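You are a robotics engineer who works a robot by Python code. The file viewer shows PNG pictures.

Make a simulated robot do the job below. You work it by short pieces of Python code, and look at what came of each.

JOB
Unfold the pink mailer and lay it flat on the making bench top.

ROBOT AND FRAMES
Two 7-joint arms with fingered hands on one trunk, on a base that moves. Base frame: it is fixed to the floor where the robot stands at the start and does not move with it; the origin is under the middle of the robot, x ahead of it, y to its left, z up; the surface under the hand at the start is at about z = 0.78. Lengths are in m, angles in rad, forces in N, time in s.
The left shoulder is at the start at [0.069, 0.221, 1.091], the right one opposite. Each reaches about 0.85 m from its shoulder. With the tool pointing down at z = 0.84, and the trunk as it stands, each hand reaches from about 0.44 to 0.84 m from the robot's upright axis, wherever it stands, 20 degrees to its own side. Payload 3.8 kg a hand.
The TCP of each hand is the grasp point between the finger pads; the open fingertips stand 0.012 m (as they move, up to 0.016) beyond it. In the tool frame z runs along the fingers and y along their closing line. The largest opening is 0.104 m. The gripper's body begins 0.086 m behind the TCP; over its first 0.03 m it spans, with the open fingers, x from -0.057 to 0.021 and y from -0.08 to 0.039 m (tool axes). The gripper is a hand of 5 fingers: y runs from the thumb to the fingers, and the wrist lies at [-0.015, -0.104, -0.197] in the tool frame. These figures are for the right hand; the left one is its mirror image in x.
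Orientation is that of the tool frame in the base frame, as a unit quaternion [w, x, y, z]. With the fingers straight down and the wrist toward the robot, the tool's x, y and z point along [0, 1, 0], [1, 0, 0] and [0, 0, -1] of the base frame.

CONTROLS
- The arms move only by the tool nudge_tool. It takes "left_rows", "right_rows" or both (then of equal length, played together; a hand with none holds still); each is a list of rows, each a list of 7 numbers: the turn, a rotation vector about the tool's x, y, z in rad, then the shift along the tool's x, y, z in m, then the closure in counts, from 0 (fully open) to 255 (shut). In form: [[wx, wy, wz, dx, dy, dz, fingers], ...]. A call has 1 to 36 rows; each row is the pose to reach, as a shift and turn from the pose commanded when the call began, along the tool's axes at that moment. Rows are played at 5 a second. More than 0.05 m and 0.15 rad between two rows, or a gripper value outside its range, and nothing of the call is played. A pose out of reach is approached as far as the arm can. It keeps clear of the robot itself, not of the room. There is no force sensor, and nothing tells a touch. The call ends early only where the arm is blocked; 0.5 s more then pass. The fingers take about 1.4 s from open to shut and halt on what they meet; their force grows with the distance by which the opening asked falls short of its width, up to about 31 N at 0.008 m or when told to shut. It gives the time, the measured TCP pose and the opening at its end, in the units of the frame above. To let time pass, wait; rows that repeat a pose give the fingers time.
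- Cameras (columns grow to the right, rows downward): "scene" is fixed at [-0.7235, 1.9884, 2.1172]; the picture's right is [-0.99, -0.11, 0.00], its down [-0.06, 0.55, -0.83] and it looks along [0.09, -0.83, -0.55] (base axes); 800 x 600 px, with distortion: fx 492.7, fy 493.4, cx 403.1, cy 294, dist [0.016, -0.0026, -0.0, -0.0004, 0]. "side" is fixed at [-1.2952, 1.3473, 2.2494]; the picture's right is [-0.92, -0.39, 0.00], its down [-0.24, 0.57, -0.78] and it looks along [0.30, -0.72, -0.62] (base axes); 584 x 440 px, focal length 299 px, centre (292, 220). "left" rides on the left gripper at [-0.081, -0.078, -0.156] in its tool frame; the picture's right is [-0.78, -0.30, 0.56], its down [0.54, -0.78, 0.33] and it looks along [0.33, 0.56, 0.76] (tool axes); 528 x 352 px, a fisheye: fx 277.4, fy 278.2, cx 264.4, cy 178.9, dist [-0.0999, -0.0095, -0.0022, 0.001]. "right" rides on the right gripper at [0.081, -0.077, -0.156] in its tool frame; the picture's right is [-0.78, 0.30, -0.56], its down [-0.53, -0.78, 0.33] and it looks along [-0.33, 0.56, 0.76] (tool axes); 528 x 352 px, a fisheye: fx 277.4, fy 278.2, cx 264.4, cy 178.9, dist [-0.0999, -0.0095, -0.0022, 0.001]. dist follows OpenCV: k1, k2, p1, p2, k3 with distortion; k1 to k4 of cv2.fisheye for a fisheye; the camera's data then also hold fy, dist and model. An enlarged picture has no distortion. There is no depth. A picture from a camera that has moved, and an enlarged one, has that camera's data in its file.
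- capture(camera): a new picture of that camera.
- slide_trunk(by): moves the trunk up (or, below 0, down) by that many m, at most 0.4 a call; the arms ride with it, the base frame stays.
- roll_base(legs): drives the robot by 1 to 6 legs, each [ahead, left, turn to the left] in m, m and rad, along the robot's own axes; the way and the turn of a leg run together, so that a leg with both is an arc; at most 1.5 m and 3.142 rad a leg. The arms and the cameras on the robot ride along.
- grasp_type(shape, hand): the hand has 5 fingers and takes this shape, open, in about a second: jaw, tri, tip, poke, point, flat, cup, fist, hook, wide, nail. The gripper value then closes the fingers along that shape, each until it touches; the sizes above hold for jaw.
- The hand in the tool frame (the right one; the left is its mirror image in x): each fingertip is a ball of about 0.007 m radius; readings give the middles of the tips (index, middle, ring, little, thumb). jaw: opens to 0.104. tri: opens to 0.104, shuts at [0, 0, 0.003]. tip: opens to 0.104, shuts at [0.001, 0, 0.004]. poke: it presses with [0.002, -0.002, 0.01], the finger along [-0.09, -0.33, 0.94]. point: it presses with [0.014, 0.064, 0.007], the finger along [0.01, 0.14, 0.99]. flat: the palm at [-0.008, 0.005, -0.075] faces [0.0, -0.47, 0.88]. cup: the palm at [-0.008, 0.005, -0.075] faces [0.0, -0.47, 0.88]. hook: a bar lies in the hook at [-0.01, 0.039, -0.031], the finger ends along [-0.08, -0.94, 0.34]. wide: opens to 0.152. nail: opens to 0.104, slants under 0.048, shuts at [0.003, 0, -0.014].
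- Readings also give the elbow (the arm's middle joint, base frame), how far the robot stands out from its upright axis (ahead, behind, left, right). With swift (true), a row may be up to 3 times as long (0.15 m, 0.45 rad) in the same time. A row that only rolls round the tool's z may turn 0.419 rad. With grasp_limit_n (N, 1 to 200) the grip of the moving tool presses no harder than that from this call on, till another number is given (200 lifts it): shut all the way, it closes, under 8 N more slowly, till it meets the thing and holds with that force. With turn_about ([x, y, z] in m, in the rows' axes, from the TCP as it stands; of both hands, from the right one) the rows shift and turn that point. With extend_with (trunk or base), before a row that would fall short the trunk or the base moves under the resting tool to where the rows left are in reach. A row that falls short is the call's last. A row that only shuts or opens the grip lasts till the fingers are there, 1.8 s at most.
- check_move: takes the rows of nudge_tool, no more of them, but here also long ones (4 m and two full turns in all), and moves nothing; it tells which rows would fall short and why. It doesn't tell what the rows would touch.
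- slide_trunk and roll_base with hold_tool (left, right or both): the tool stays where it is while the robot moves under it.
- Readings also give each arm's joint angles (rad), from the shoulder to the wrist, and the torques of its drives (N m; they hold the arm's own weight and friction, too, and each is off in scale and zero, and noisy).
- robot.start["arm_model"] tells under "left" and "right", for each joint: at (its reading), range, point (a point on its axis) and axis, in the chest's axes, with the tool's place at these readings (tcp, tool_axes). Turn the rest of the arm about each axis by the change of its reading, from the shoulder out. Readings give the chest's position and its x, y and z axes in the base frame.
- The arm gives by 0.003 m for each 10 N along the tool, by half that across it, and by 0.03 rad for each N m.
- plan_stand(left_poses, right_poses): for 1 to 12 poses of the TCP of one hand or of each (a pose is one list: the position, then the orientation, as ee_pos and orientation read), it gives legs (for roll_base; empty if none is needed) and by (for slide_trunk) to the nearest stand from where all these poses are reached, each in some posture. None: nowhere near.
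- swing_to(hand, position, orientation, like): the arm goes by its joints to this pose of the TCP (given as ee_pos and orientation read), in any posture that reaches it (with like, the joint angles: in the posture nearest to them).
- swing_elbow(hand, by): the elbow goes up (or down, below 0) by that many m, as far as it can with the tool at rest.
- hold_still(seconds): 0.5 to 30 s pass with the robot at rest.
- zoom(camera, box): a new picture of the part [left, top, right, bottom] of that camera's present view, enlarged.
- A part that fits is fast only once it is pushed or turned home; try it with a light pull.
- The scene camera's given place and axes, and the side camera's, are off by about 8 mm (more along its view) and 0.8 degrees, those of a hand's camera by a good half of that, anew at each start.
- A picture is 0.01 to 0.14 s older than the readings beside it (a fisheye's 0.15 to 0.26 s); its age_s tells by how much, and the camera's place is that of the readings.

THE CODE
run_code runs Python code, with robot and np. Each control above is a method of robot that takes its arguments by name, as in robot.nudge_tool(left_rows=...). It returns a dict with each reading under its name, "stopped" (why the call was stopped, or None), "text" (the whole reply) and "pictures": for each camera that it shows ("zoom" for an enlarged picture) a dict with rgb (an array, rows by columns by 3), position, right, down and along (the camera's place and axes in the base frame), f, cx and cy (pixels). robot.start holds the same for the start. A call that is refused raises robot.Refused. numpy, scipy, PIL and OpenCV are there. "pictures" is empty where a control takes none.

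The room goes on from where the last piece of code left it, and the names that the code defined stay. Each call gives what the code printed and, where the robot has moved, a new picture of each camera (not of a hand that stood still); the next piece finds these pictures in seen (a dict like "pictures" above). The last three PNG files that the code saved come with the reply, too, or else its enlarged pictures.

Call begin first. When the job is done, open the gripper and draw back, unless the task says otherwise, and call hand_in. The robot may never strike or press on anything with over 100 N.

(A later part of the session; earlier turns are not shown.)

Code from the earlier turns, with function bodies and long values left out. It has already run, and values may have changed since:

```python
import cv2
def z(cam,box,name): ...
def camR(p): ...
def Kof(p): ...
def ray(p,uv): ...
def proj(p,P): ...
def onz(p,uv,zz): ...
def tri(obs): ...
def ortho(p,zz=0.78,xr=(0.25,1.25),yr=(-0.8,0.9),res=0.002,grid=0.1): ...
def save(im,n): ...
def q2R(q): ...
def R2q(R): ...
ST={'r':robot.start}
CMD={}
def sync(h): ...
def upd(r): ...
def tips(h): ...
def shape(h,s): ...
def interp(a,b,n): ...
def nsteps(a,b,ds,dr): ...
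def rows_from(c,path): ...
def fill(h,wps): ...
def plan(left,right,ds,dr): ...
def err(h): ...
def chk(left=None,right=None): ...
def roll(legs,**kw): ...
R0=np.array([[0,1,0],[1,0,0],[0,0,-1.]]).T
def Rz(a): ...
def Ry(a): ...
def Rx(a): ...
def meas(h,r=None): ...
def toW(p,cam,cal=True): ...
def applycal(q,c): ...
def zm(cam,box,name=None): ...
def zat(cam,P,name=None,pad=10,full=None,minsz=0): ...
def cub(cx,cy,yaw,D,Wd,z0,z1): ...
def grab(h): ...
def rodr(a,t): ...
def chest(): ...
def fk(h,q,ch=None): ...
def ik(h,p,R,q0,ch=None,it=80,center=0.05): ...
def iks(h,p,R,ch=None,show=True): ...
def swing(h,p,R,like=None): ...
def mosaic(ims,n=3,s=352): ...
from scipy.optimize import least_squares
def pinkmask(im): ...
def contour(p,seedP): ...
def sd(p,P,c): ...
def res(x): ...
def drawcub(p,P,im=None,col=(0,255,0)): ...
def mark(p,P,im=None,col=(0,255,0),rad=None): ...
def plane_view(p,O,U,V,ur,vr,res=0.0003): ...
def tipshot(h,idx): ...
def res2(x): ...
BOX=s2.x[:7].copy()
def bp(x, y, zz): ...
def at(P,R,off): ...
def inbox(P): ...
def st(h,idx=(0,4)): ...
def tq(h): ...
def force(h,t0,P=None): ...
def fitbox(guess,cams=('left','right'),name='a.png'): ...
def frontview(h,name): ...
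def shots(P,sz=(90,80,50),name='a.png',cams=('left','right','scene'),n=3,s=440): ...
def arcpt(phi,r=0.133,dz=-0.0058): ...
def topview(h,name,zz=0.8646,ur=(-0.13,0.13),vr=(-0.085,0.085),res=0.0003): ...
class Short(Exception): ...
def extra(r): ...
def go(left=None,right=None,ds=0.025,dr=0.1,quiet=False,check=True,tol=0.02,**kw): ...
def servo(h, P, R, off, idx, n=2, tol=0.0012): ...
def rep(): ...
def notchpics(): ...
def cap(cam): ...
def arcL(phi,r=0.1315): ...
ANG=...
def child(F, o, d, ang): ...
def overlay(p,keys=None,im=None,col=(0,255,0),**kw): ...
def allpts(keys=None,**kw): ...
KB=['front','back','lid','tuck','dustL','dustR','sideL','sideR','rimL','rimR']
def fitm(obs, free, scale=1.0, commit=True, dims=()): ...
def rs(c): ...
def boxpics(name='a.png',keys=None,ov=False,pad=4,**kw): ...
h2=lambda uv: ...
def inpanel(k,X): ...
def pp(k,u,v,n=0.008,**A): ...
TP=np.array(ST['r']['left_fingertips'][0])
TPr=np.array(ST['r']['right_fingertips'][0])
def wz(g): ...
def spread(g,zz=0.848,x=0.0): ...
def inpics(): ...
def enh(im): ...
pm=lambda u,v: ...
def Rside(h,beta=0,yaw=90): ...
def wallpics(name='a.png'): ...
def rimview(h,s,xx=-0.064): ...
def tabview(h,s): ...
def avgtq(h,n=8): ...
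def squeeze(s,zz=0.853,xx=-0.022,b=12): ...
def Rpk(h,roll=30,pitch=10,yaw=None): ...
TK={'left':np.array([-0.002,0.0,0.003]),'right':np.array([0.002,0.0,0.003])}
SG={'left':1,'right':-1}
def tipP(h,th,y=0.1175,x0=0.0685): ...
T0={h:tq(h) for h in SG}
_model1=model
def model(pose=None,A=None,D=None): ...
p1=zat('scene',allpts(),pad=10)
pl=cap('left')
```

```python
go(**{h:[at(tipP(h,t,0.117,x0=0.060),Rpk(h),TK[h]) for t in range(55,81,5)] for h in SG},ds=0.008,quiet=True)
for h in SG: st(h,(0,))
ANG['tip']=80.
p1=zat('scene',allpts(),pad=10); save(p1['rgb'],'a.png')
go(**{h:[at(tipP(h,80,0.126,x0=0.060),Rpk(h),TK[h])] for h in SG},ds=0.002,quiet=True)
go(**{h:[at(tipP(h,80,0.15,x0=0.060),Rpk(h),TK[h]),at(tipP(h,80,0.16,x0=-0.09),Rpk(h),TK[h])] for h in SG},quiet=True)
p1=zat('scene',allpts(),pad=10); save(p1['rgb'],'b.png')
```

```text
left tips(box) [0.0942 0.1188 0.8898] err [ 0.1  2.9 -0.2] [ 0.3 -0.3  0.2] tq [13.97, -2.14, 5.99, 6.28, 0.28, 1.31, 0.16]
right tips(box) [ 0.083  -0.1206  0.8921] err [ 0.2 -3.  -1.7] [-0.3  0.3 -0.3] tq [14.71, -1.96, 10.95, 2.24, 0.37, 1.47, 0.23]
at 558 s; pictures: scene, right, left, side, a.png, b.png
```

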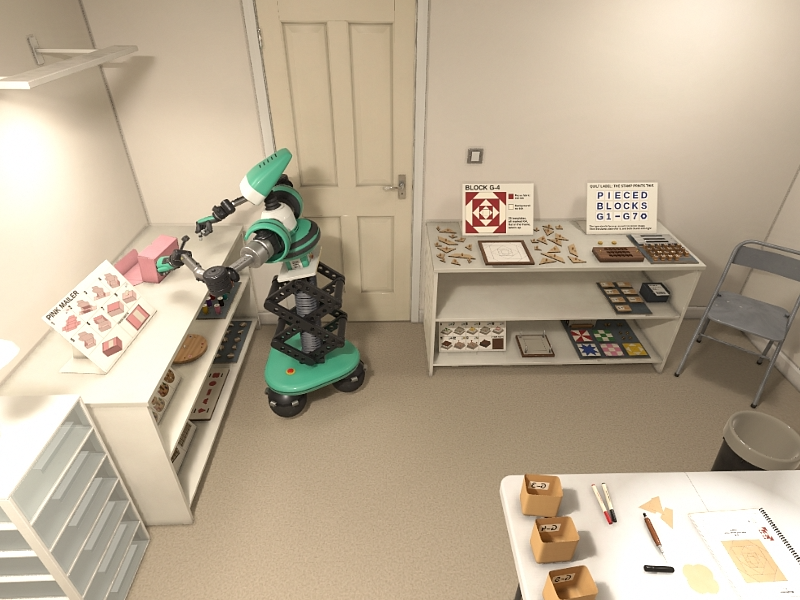

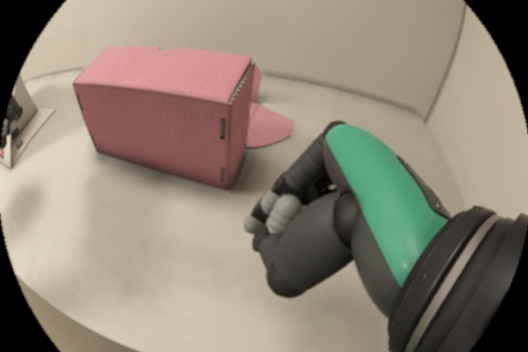

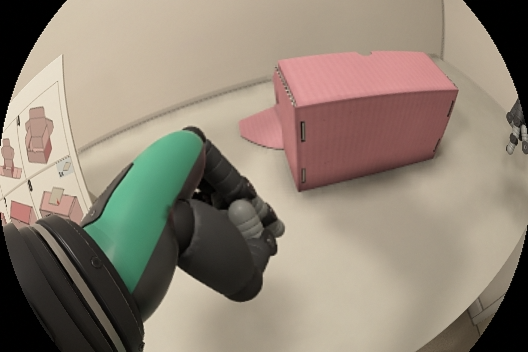

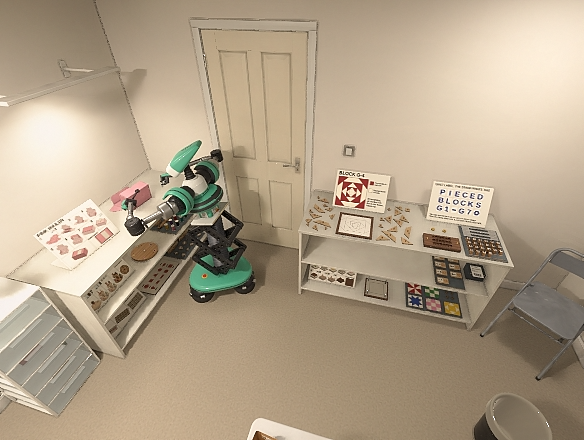

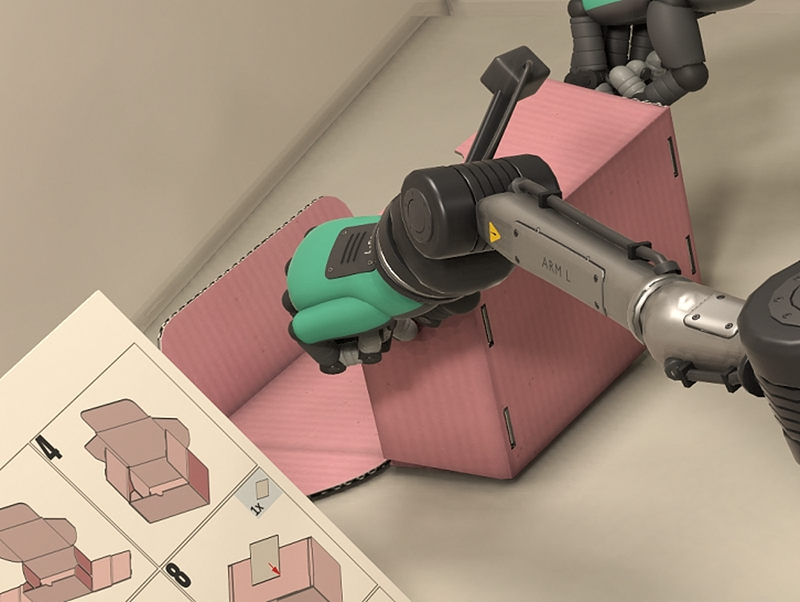

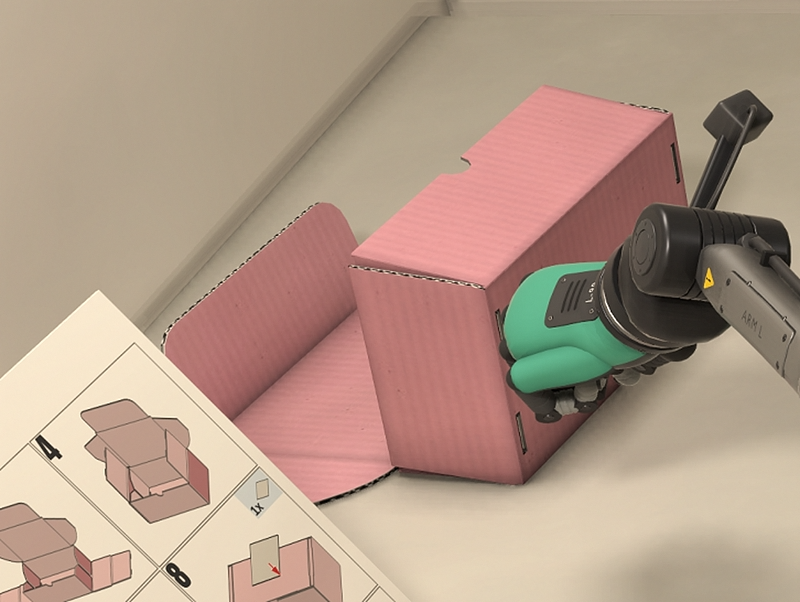

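```python
pl=zm('left',[270,105,350,200],'a.png'); pr=zm('right',[185,100,265,195],'b.png')
a=zm('left',[288,116,318,146]); b=zm('right',[207,113,237,143]); c=zm('left',[288,163,318,193]); d=zm('right',[207,160,237,190])
save(mosaic([enh(x['rgb']) if False else x['rgb'] for x in (a,b,c,d)],2,500),'c.png')
```

```text
at 558 s; pictures: a.png, b.png, c.png
```

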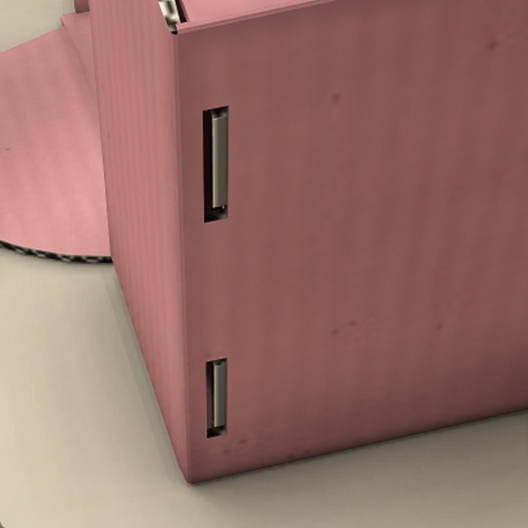

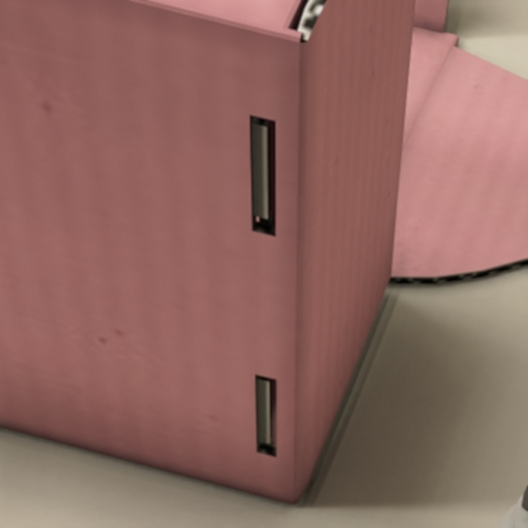

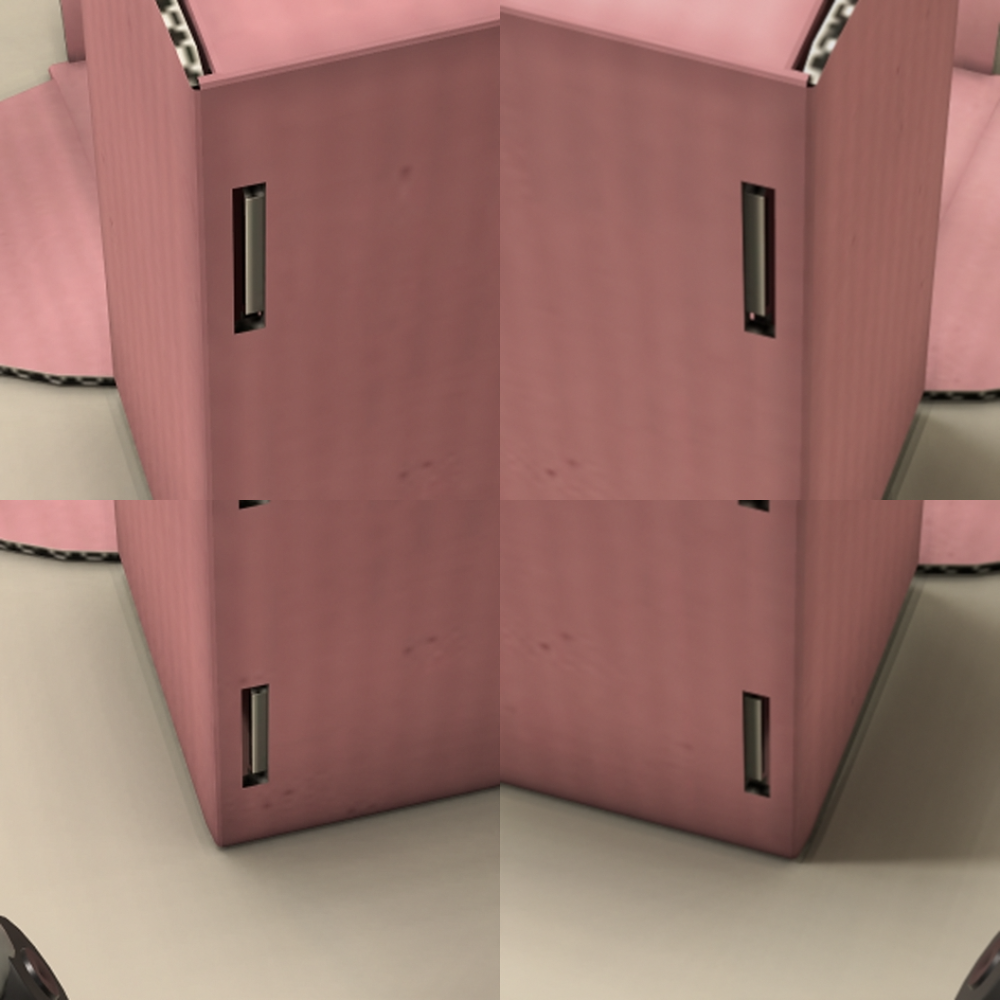

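```python
print(pl['rgb'].shape,pr['rgb'].shape,a['rgb'].shape)
def fp(u,v,n=-0.0015,pose=None,tip=None):
    Fr=model(pose,{'tip':ANG['tip'] if tip is None else tip})[0]['floor']; return Fr[0]@np.array([u,v,n])+Fr[1]
SL={'xc':0.034,'hl':0.0125,'yi':0.103,'yo':0.108}
def slotP(s,up,pose=None,tip=None,S=None):
    S=S or SL; xc=-S['xc'] if up else S['xc']
    ya,yb=(S['yo'],S['yi']) if s>0 else (-S['yi'],-S['yo'])
    return np.array([fp(xc-S['hl'],ya,pose=pose,tip=tip),fp(xc-S['hl'],yb,pose=pose,tip=tip),fp(xc+S['hl'],yb,pose=pose,tip=tip),fp(xc+S['hl'],ya,pose=pose,tip=tip)])
def fitslots(obs,geom=False):
    def un(x): return x[:3],x[3],(dict(zip(SL,x[4:])) if geom else SL)
    def r(x):
        pose,tip,S=un(x); return np.concatenate([(proj(p,slotP(s,up,pose,tip,S))-np.array(uv)).ravel() for p,s,up,uv in obs])
    x0=np.r_[BOX[:3],ANG['tip'],list(SL.values()) if geom else []]
    so=least_squares(r,x0,x_scale=np.r_[.001,.001,.3,.3,[.001]*(4 if geom else 0)])
    pose,tip,S=un(so.x); BOX[:3]=pose; ANG['tip']=tip; SL.update(S)
    print(pose,tip,{k:round(v,5) for k,v in S.items()},np.round(so.fun,1))
obs=[(pl,1,1,[(203,110),(229,106),(228,219),(204,223)]),(pl,1,0,[(207,362),(227,359),(226,435),(207,438)]),
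     (pr,-1,1,[(250,115),(275,119),(275,236),(253,232)]),(pr,-1,0,[(255,376),(277,379),(276,456),(257,452)])]
fitslots(obs,True)
def slotview(p,s,up,n=-0.0015,res=0.00006,hw=0.008,hl=0.018):
    Fr=model()[0]['floor']; O=fp(-SL['xc'] if up else SL['xc'],s*(SL['yi']+SL['yo'])/2,n)
    return plane_view(p,O,-Fr[0][:,1],-Fr[0][:,0],(-hw,hw),(-hl,hl),res=res)
save(np.hstack([slotview(a,1,1),slotview(c,1,0),slotview(b,-1,1),slotview(d,-1,0)]),'a.png')
Fr=model()[0]['floor']
for p_,s,up in((a,1,1),(c,1,0),(b,-1,1),(d,-1,0)):
    v=Fr[0].T@(slotP(s,up).mean(0)-p_['position']); print(v/v[2])
p1=zat('scene',allpts(),pad=10); save(overlay(p1,KB),'b.png')
```

```text
(528, 528, 3) (528, 528, 3) (528, 528, 3)
[ 0.6139 -0.1352 -7.0831] 84.46367384520589 {'xc': np.float64(0.03586), 'hl': np.float64(0.01427), 'yi': np.float64(0.10388), 'yo': np.float64(0.10849)} [ 1.6  1.5  0.3  0.1 -0.1 -0.8  1.2  0.2 -1.1  0.1 -0.9 -1.5 -0.8 -0.6
 -0.8  0.7  0.5 -0.8  0.5  1.2  0.6 -0.  -0.4 -1.7  0.2 -1.8 -1.3  0.3
 -0.2  2.  -0.3  1.2]
[ 0.9746 -0.2931  1.    ]
[ 1.3408 -0.2931  1.    ]
[0.9664 0.332  1.    ]
[1.3408 0.332  1.    ]
at 558 s; pictures: a.png, b.png
```

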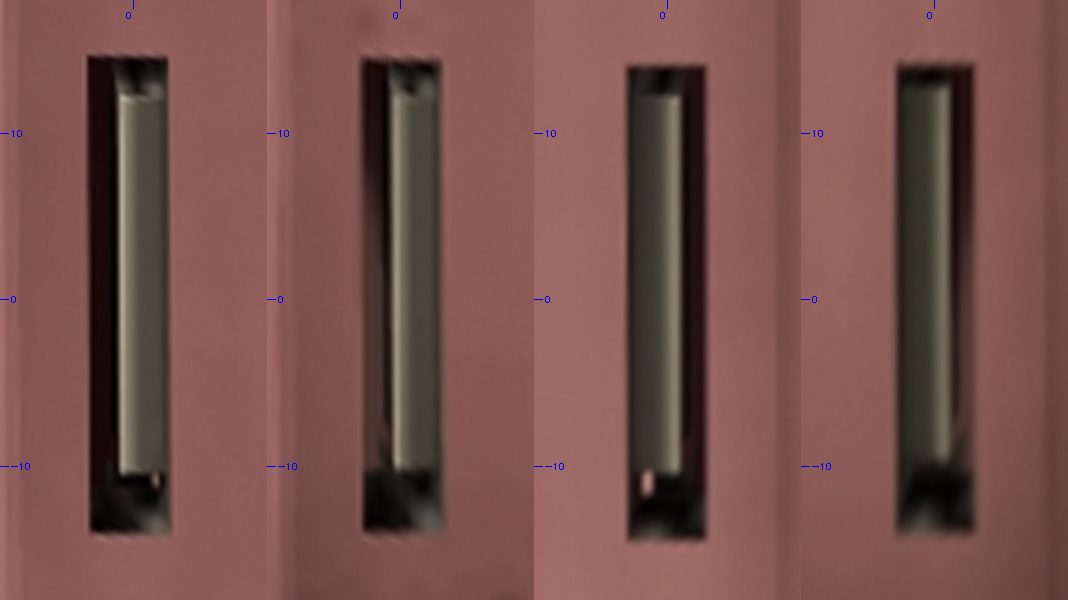

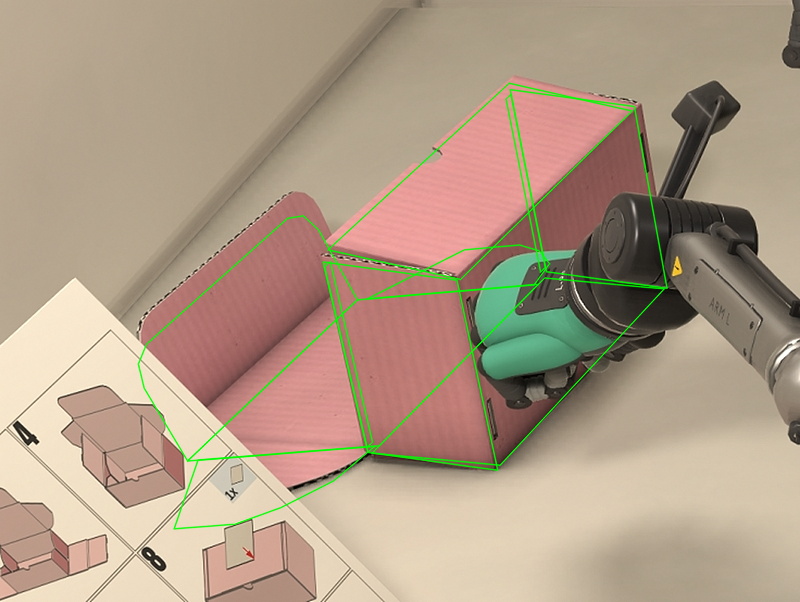

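```python
ANG['lid']=-3; 
def Rpress(h,a=44,up=0):
    # flexion plane level with the floor's normal, nail side towards the floor
    F=model()[0]['floor'][0]; n=F[:,2]; v=F[:,1]; s=SG[h]; t=np.radians(a)
    z=n*np.cos(t)-s*v*np.sin(t); y=n*np.sin(t)+s*v*np.cos(t); R=np.c_[np.cross(y,z),y,z]
    return Rotation.from_rotvec(v*np.radians(up)).as_matrix()@R
from scipy.spatial.transform import Rotation
print(TP,TPr,Rpress('left'))
shape('left','jaw'); shape('left','point'); shape('right','jaw'); shape('right','hook'); upd(robot.hold_still(seconds=0.5))
for h in SG: print(h,np.round(ST['r'][h+'_fingertips'],4))
Pn=fp(-0.040,0.1062,-0.05)
for up in (0,10,20):
    print(up,chk(left=[at(Pn,Rpress('left',up=up),TP)]) )
```

```text
[-0.0144  0.0627  0.0003] [ 0.0133  0.0623 -0.0006] [[ 0.0957  0.7748  0.6249]
 [-0.0119  0.6286 -0.7776]
 [-0.9953  0.067   0.0694]]
left [[-0.013   0.0634  0.0004]
 [ 0.009  -0.0067 -0.058 ]
 [ 0.025  -0.0096 -0.0618]
 [ 0.0372 -0.0101 -0.0679]
 [-0.0178  0.0311 -0.0266]]
right [[ 0.0081  0.0331 -0.0165]
 [-0.0114  0.0375 -0.0101]
 [-0.0283  0.0314 -0.0149]
 [-0.0466  0.0206 -0.031 ]
 [ 0.0495  0.0491 -0.0417]]
every row is in reach
left fingertips at the last pose, as now bent (base frame): [[0.635, 0.055, 0.884], [0.547, 0.044, 0.852], [0.544, 0.045, 0.836], [0.542, 0.048, 0.824], [0.593, 0.051, 0.884]]
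0 {'stopped': None, 'text': 'every row is in reach\nleft fingertips at the last pose, as now bent (base frame): [[0.635, 0.055, 0.884], [0.547, 0.044, 0.852], [0.544, 0.045, 0.836], [0.542, 0.048, 0.824], [0.593, 0.051, 0.884]]', 'every row is in reach': '', 'left fingertips at the last pose, as now bent (base frame)': [[0.635, 0.055, 0.884], [0.547, 0.044, 0.852], [0.544, 0.045, 0.836], [0.542, 0.048, 0.824], [0.593, 0.051, 0.884]], 'pictures': {}}
every row is in reach
left fingertips at the last pose, as now bent (base frame): [[0.635, 0.055, 0.884], [0.543, 0.044, 0.868], [0.537, 0.045, 0.852], [0.532, 0.048, 0.841], [0.594, 0.05, 0.891]]
10 {'stopped': None, 'text': 'every row is in reach\nleft fingertips at the last pose, as now bent (base frame): [[0.635, 0.055, 0.884], [0.543, 0.044, 0.868], [0.537, 0.045, 0.852], [0.532, 0.048, 0.841], [0.594, 0.05, 0.891]]', 'every row is in reach': '', 'left fingertips at the last pose, as now bent (base frame)': [[0.635, 0.055, 0.884], [0.543, 0.044, 0.868], [0.537, 0.045, 0.852], [0.532, 0.048, 0.841], [0.594, 0.05, 0.891]], 'pictures': {}}
every row is in reach
left fingertips at the last pose, as now bent (base frame): [[0.635, 0.055, 0.884], [0.542, 0.044, 0.884], [0.533, 0.045, 0.87], [0.526, 0.048, 0.859], [0.595, 0.051, 0.898]]
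20 {'stopped': None, 'text': 'every row is in reach\nleft fingertips at the last pose, as now bent (base frame): [[0.635, 0.055, 0.884], [0.542, 0.044, 0.884], [0.533, 0.045, 0.87], [0.526, 0.048, 0.859], [0.595, 0.051, 0.898]]', 'every row is in reach': '', 'left fingertips at the last pose, as now bent (base frame)': [[0.635, 0.055, 0.884], [0.542, 0.044, 0.884], [0.533, 0.045, 0.87], [0.526, 0.048, 0.859], [0.595, 0.051, 0.898]], 'pictures': {}}
at 564 s; pictures: scene, right, side
```

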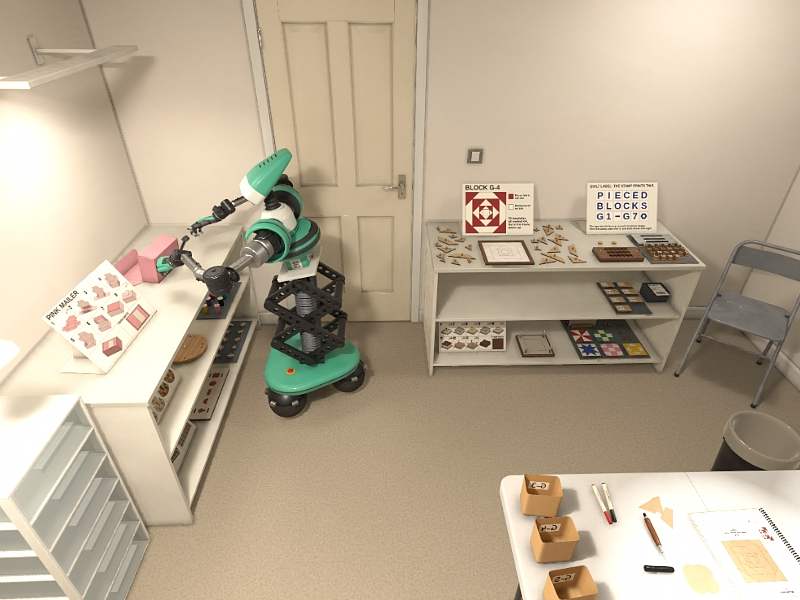

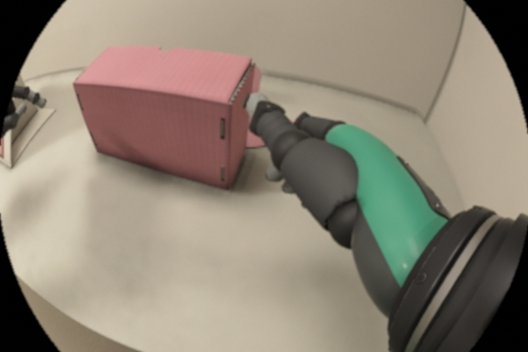

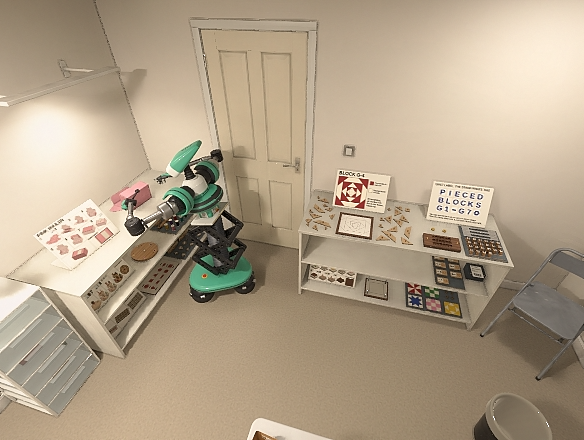

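```python
def chk(left=None,right=None):
    W={h:fill(h,w) for h,w in (('left',left),('right',right)) if w}
    r=robot.check_move(**{h+'_rows':rows_from(CMD[h],W[h]) for h in W}); print(r['text'][:400].split('\n')[0])
TP=np.array([-0.013,0.0634,0.0004]); RP=Rpress('left',up=5)
go(left=[at(fp(-0.045,0.12,-0.06),RP,TP),at(fp(-0.040,0.1062,-0.03),RP,TP)])
THr=np.array([0.008,0.033,-0.0165])
RH=Rz(BOX[2]+30)@Ry(-40)@R0
Pe=model()[1]['front'][1]; print(Pe, pp('front',0.08,-0.085,0))
go(right=[at([0.62,-0.25,1.0],RH,THr),at(pp('front',0.08,-0.07,0)+[0.005,0,0.05],RH,THr)])
print(ST['r']['left_elbow'],ST['r']['right_elbow'])
T=tips('left')
zat('left',[T[0],fp(-0.036,0.106)],'a.png',pad=15,minsz=60)
zat('scene',[T[0],tips('right')[0],fp(0.036,0.106)],'b.png',pad=10)
zat('right',[T[0]],'c.png',minsz=60)
```

```text
left p [ 0.6059 -0.073   0.8725] err [-1.1 -0.   1. ] [ 0.  -0.2 -0.1] w 0.0
[ 0.7617 -0.0437  0.9306] [ 0.7587 -0.0675  0.9306]
right p [ 0.7499 -0.0957  0.9461] err [-1.5 -0.2 -0.7] [-0.1  0.1 -0.2] w 0.04
[0.106, 0.2189, 0.8081] [0.4066, -0.3838, 1.0611]
at 572 s; pictures: scene, right, left, side, a.png, b.png, c.png
```

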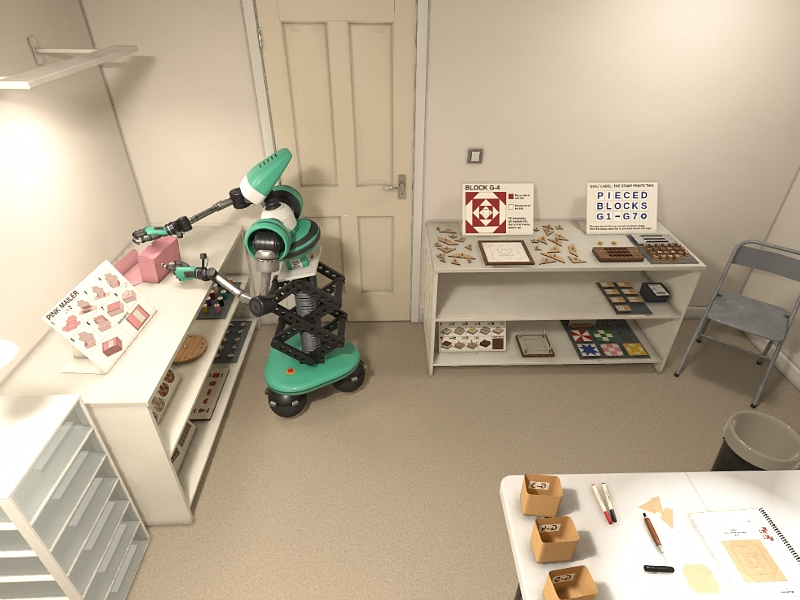

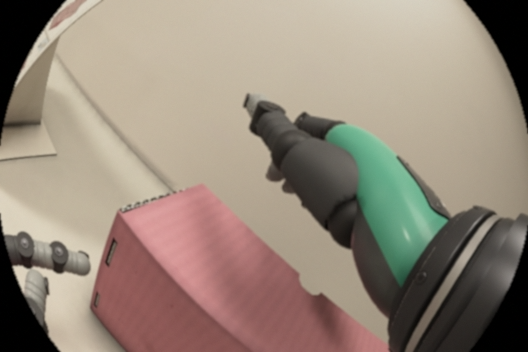

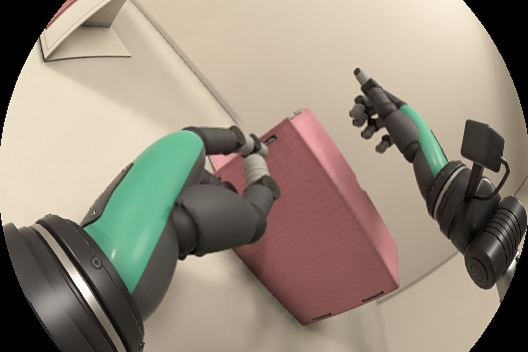

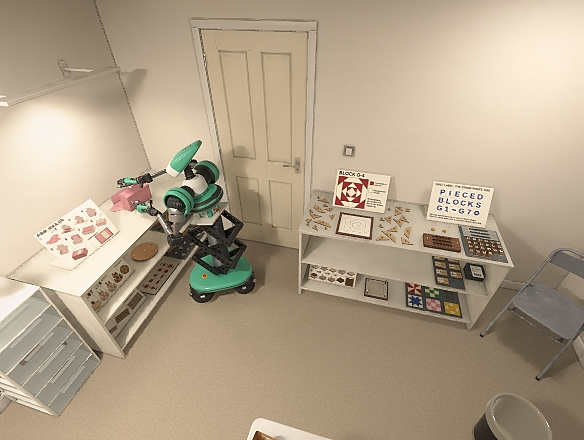

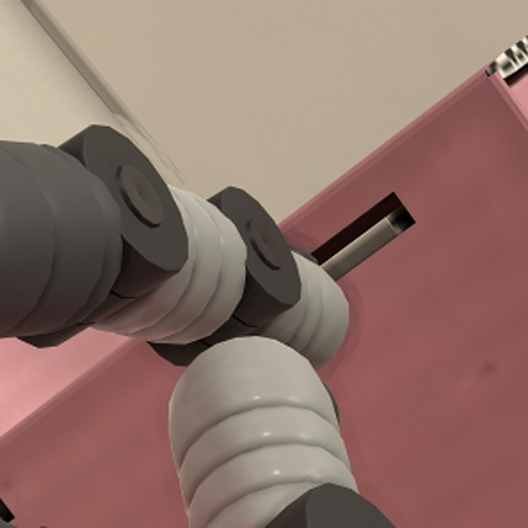

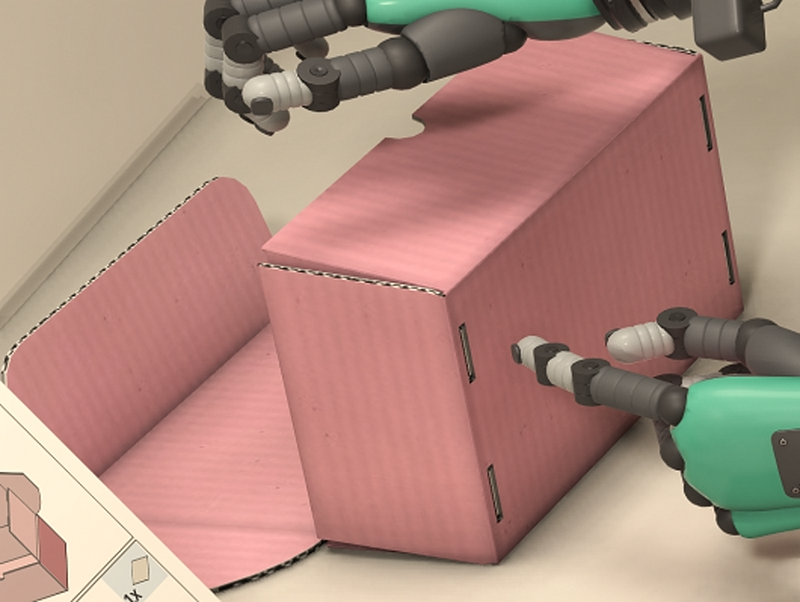

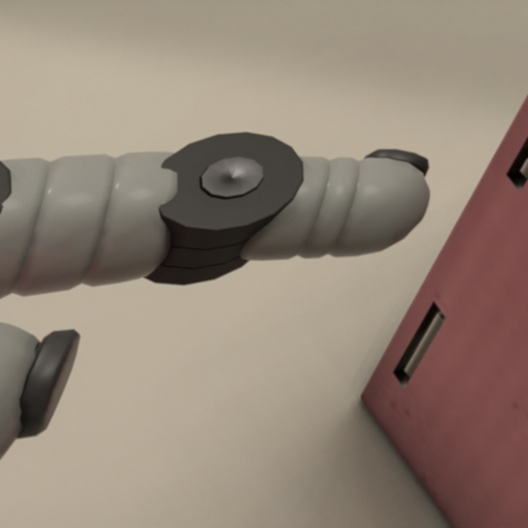

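```python
F=model()[0]['floor'][0]
def infl(P):
    Fr=model()[0]['floor']; return np.round(Fr[0].T@(np.array(P)-Fr[1])*1000,1)
print(infl(T[0]))
q=zat('right',[T[0]],minsz=40)
v=F.T@(T[0]-q['position']); print('ray',v/np.linalg.norm(v),np.linalg.norm(v))
im=plane_view(q,T[0],F[:,2],F[:,1],(-0.02,0.015),(-0.015,0.02),res=0.00005)
cv2.circle(im,(400,400),140,(0,255,0),1); save(im,'a.png')
q2=zat('scene',[T[0]],'b.png',pad=2,minsz=12)
q3=zat('left',[T[0]],'c.png',minsz=30)
```

```text
[-41.2 106.  -30.6]
ray [0.8267 0.403  0.3926] 0.16168654610101174
at 572 s; pictures: a.png, b.png, c.png
```

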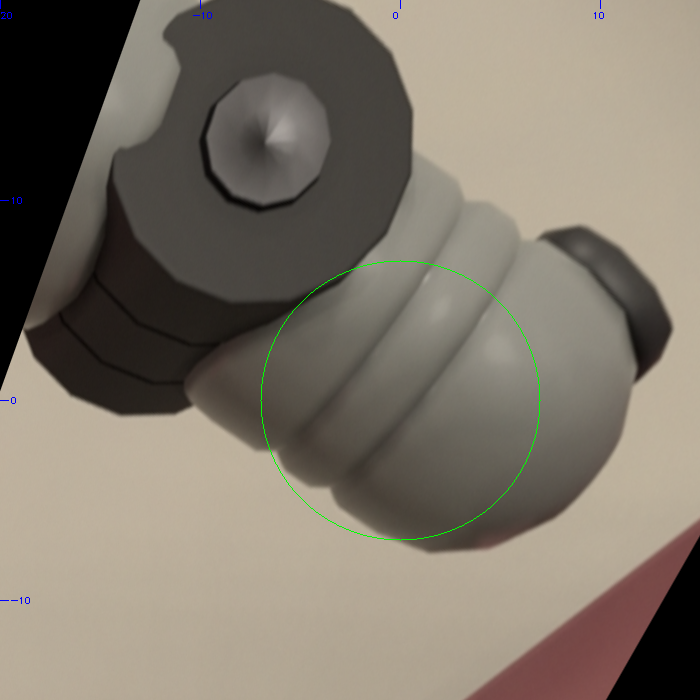

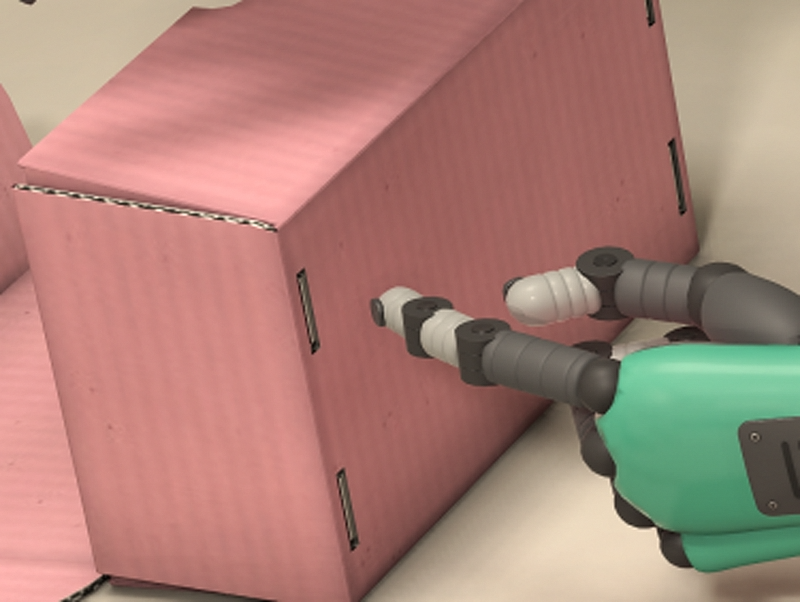

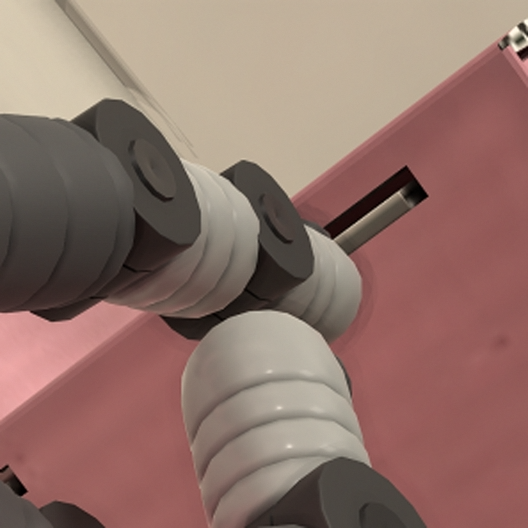

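```python
RP=Rpress('left',a=52,up=5)
RH=Rz(BOX[2]+30)@Ry(-28)@R0
E=pp('front',0.08,-0.088,0); ex=Rz(BOX[2])[:,0]
go(left=[at(fp(-0.040,0.1062,-0.025),RP,TP)],right=[at(E+ex*0.018+[0,0,0.03],RH,THr)],quiet=True)
go(right=[at(E+ex*0.018+[0,0,-0.018],RH,THr),at(E+ex*0.004+[0,0,-0.018],RH,THr)],ds=0.012)
print([infl(t) for t in tips('right')],infl(E))
T=tips('left')
zat('scene',[T[0],tips('right')[0],fp(0.036,0.106)],'a.png',pad=8)
zat('left',[T[0],E],'b.png',pad=35)
zat('right',[T[0],fp(0.036,0.106)],'c.png',pad=25)
```

```text
right p [ 0.7463 -0.0811  0.8826] err [-0.2 -0.3  0. ] [-0.1 -0.2 -0.3] w 0.04
[array([-57.1,  87.8,  81.7]), array([-52.1,  74.2,  97. ]), array([-53.3,  55.8,  98.8]), array([-63. ,  31.4,  94. ]), array([-88.4, 124.9,  66. ])] [-75.3  88.   79.6]
at 575 s; pictures: scene, right, left, side, a.png, b.png, c.png
```

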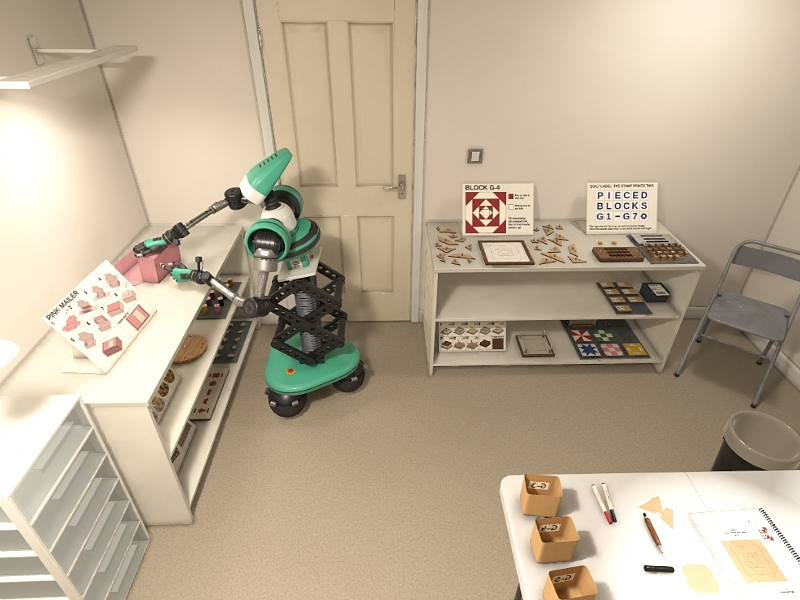

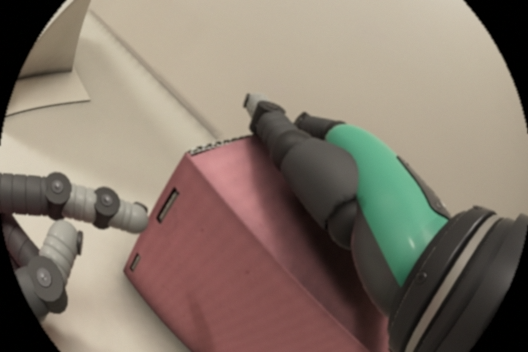

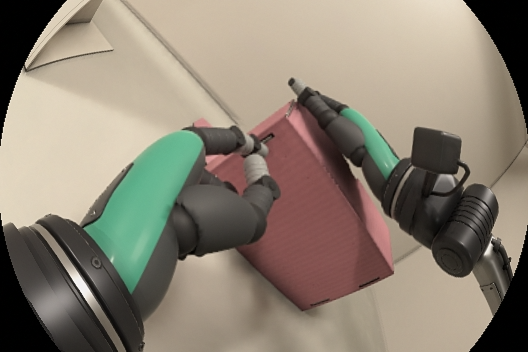

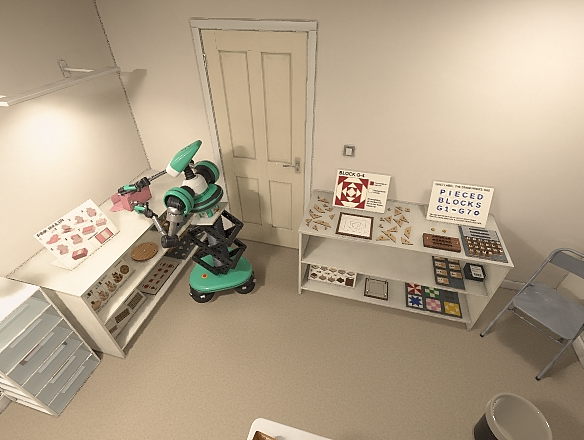

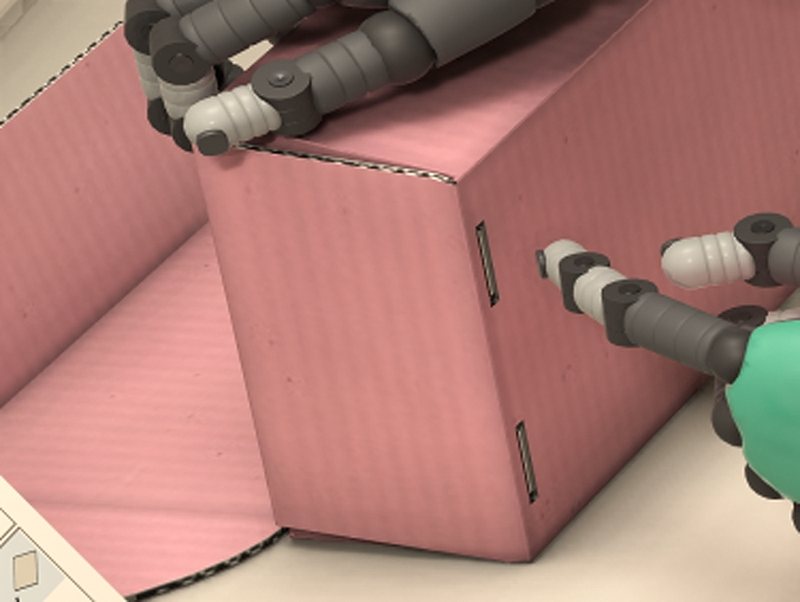

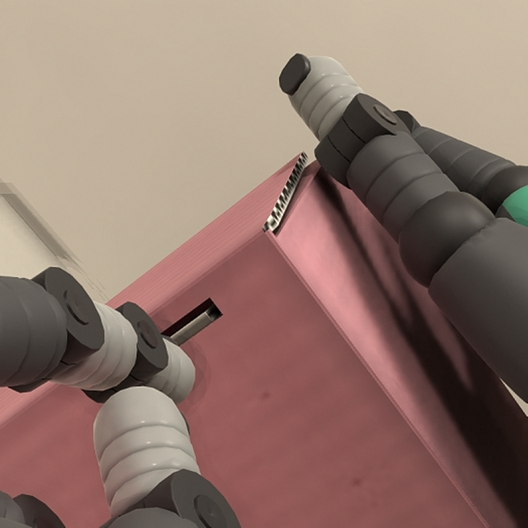

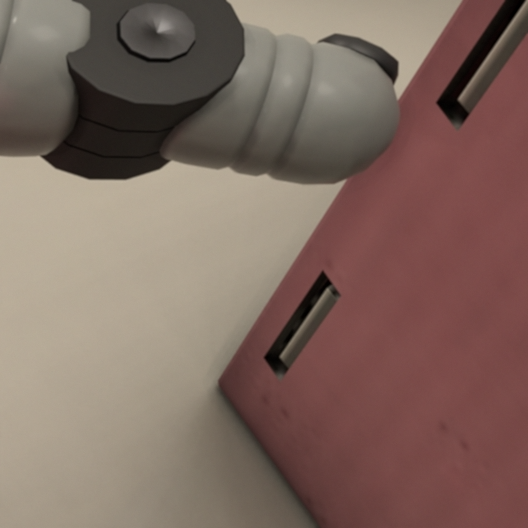

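```python
Fp=lambda: model()[0]['floor']
def mv(h,d,**kw):
    p,R=CMD[h][:2]; return (p+Fp()[0]@np.array(d),R)
go(right=[mv('right',(-0.001,0,-0.006))],left=[at(fp(-0.040,0.104,-0.0135),RP,TP)],ds=0.004,quiet=True)
def pv(name='a.png'):
    T=tips('left'); fr=cap('right')
    a=zat('right',[T[0],fp(-0.05,0.106),fp(-0.022,0.106)],full=fr,pad=8,minsz=70)
    b=zat('right',slotP(1,0),full=fr,minsz=30,pad=4)
    c=zat('left',[T[0],fp(-0.05,0.106)],pad=10,minsz=44)
    d=zat('scene',[T[0],fp(-0.05,0.106)],pad=2,minsz=14)
    save(mosaic([a['rgb'],b['rgb'],c['rgb'],d['rgb'][:,100:700]],2,520),name)
    print('L tip',infl(T[0]),'err',np.round(Fp()[0].T@err('left')[0],1),'R tip',infl(tips('right')[0]),'err',np.round(Fp()[0].T@err('right')[0],1))
    return a,b,c,d
V=pv()
```

```text
L tip [-41.  104.3 -12.7] err [-0.6  0.4  0.8] R tip [-57.7  87.7  75.8] err [ 0.4 -0.4  0. ]
at 577 s; pictures: scene, right, left, side, a.png
```

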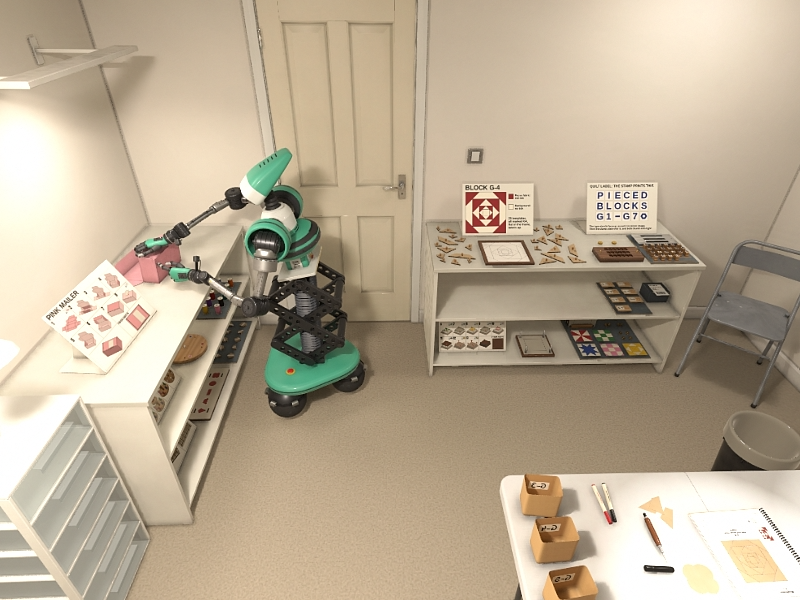

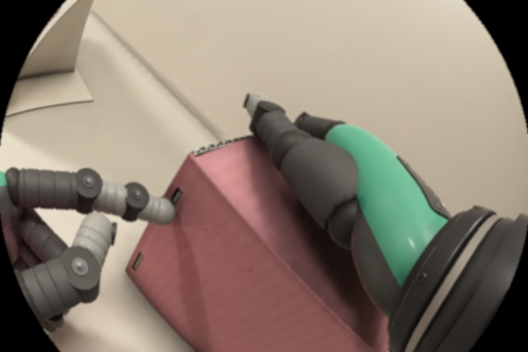

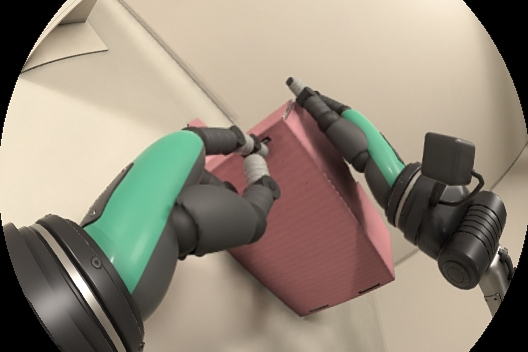

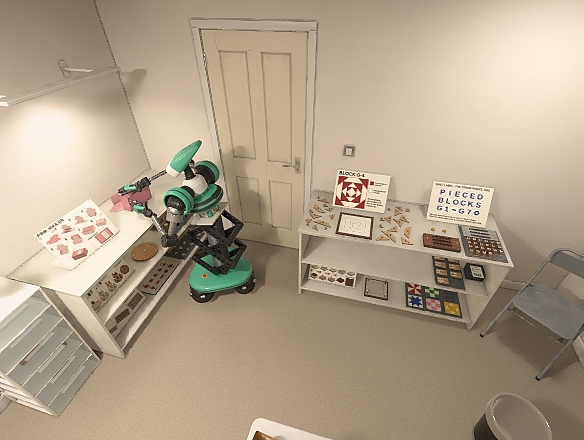

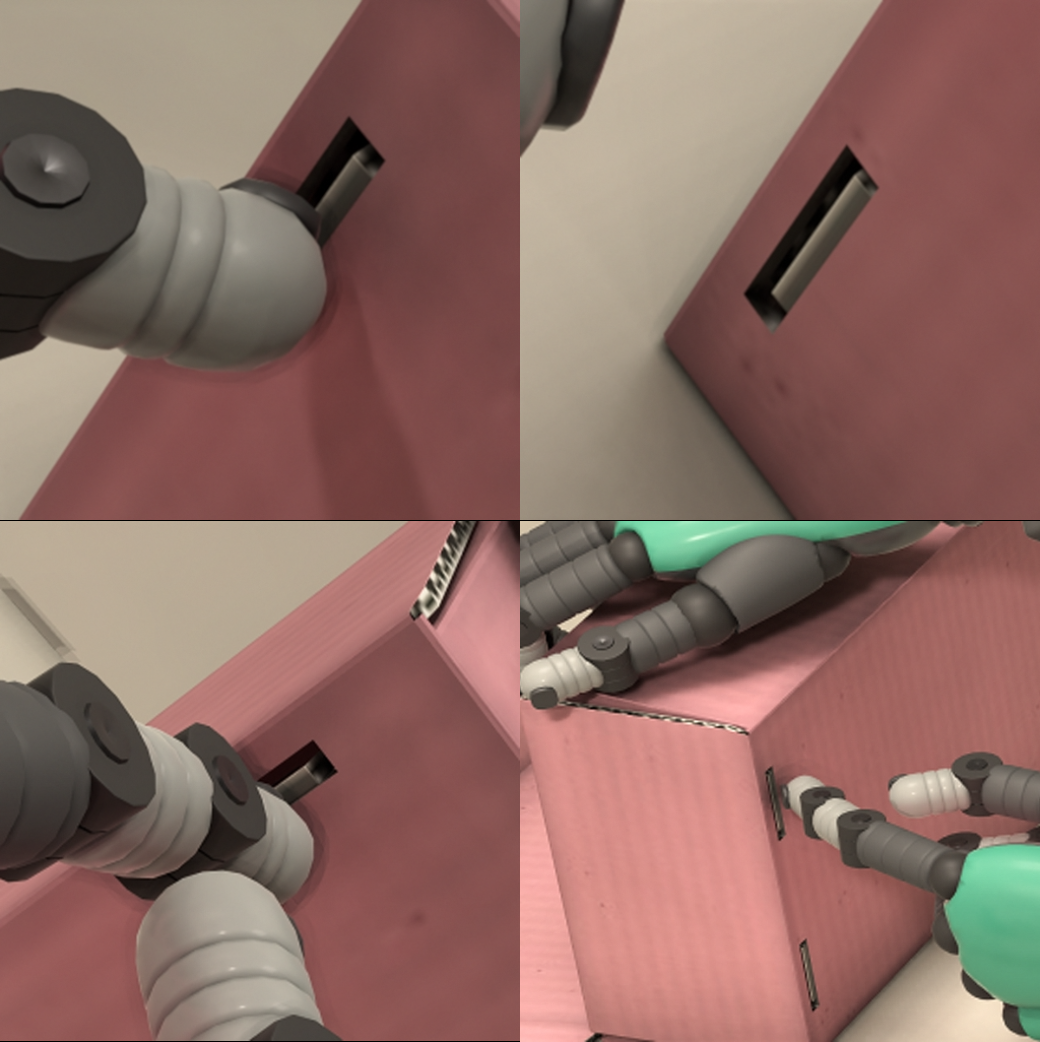

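```python
T0={h:tq(h) for h in SG}
go(left=[mv('left',(0,0.002,0))],quiet=True,check=False)
go(left=[mv('left',(0,0,0.004))],ds=0.002,quiet=True,check=False)
V=pv()
for h in SG: print(h,np.round(Fp()[0].T@force(h,T0[h]),1))
```

```text
L tip [-42.  105.6 -10.7] err [-1.6 -0.4 -0.9] R tip [-57.7  87.8  75.8] err [ 0.4 -0.3  0. ]
left [-0.   0.5 -1.7]
right [0.6 0.7 1.7]
at 579 s; pictures: scene, left, side, a.png
```

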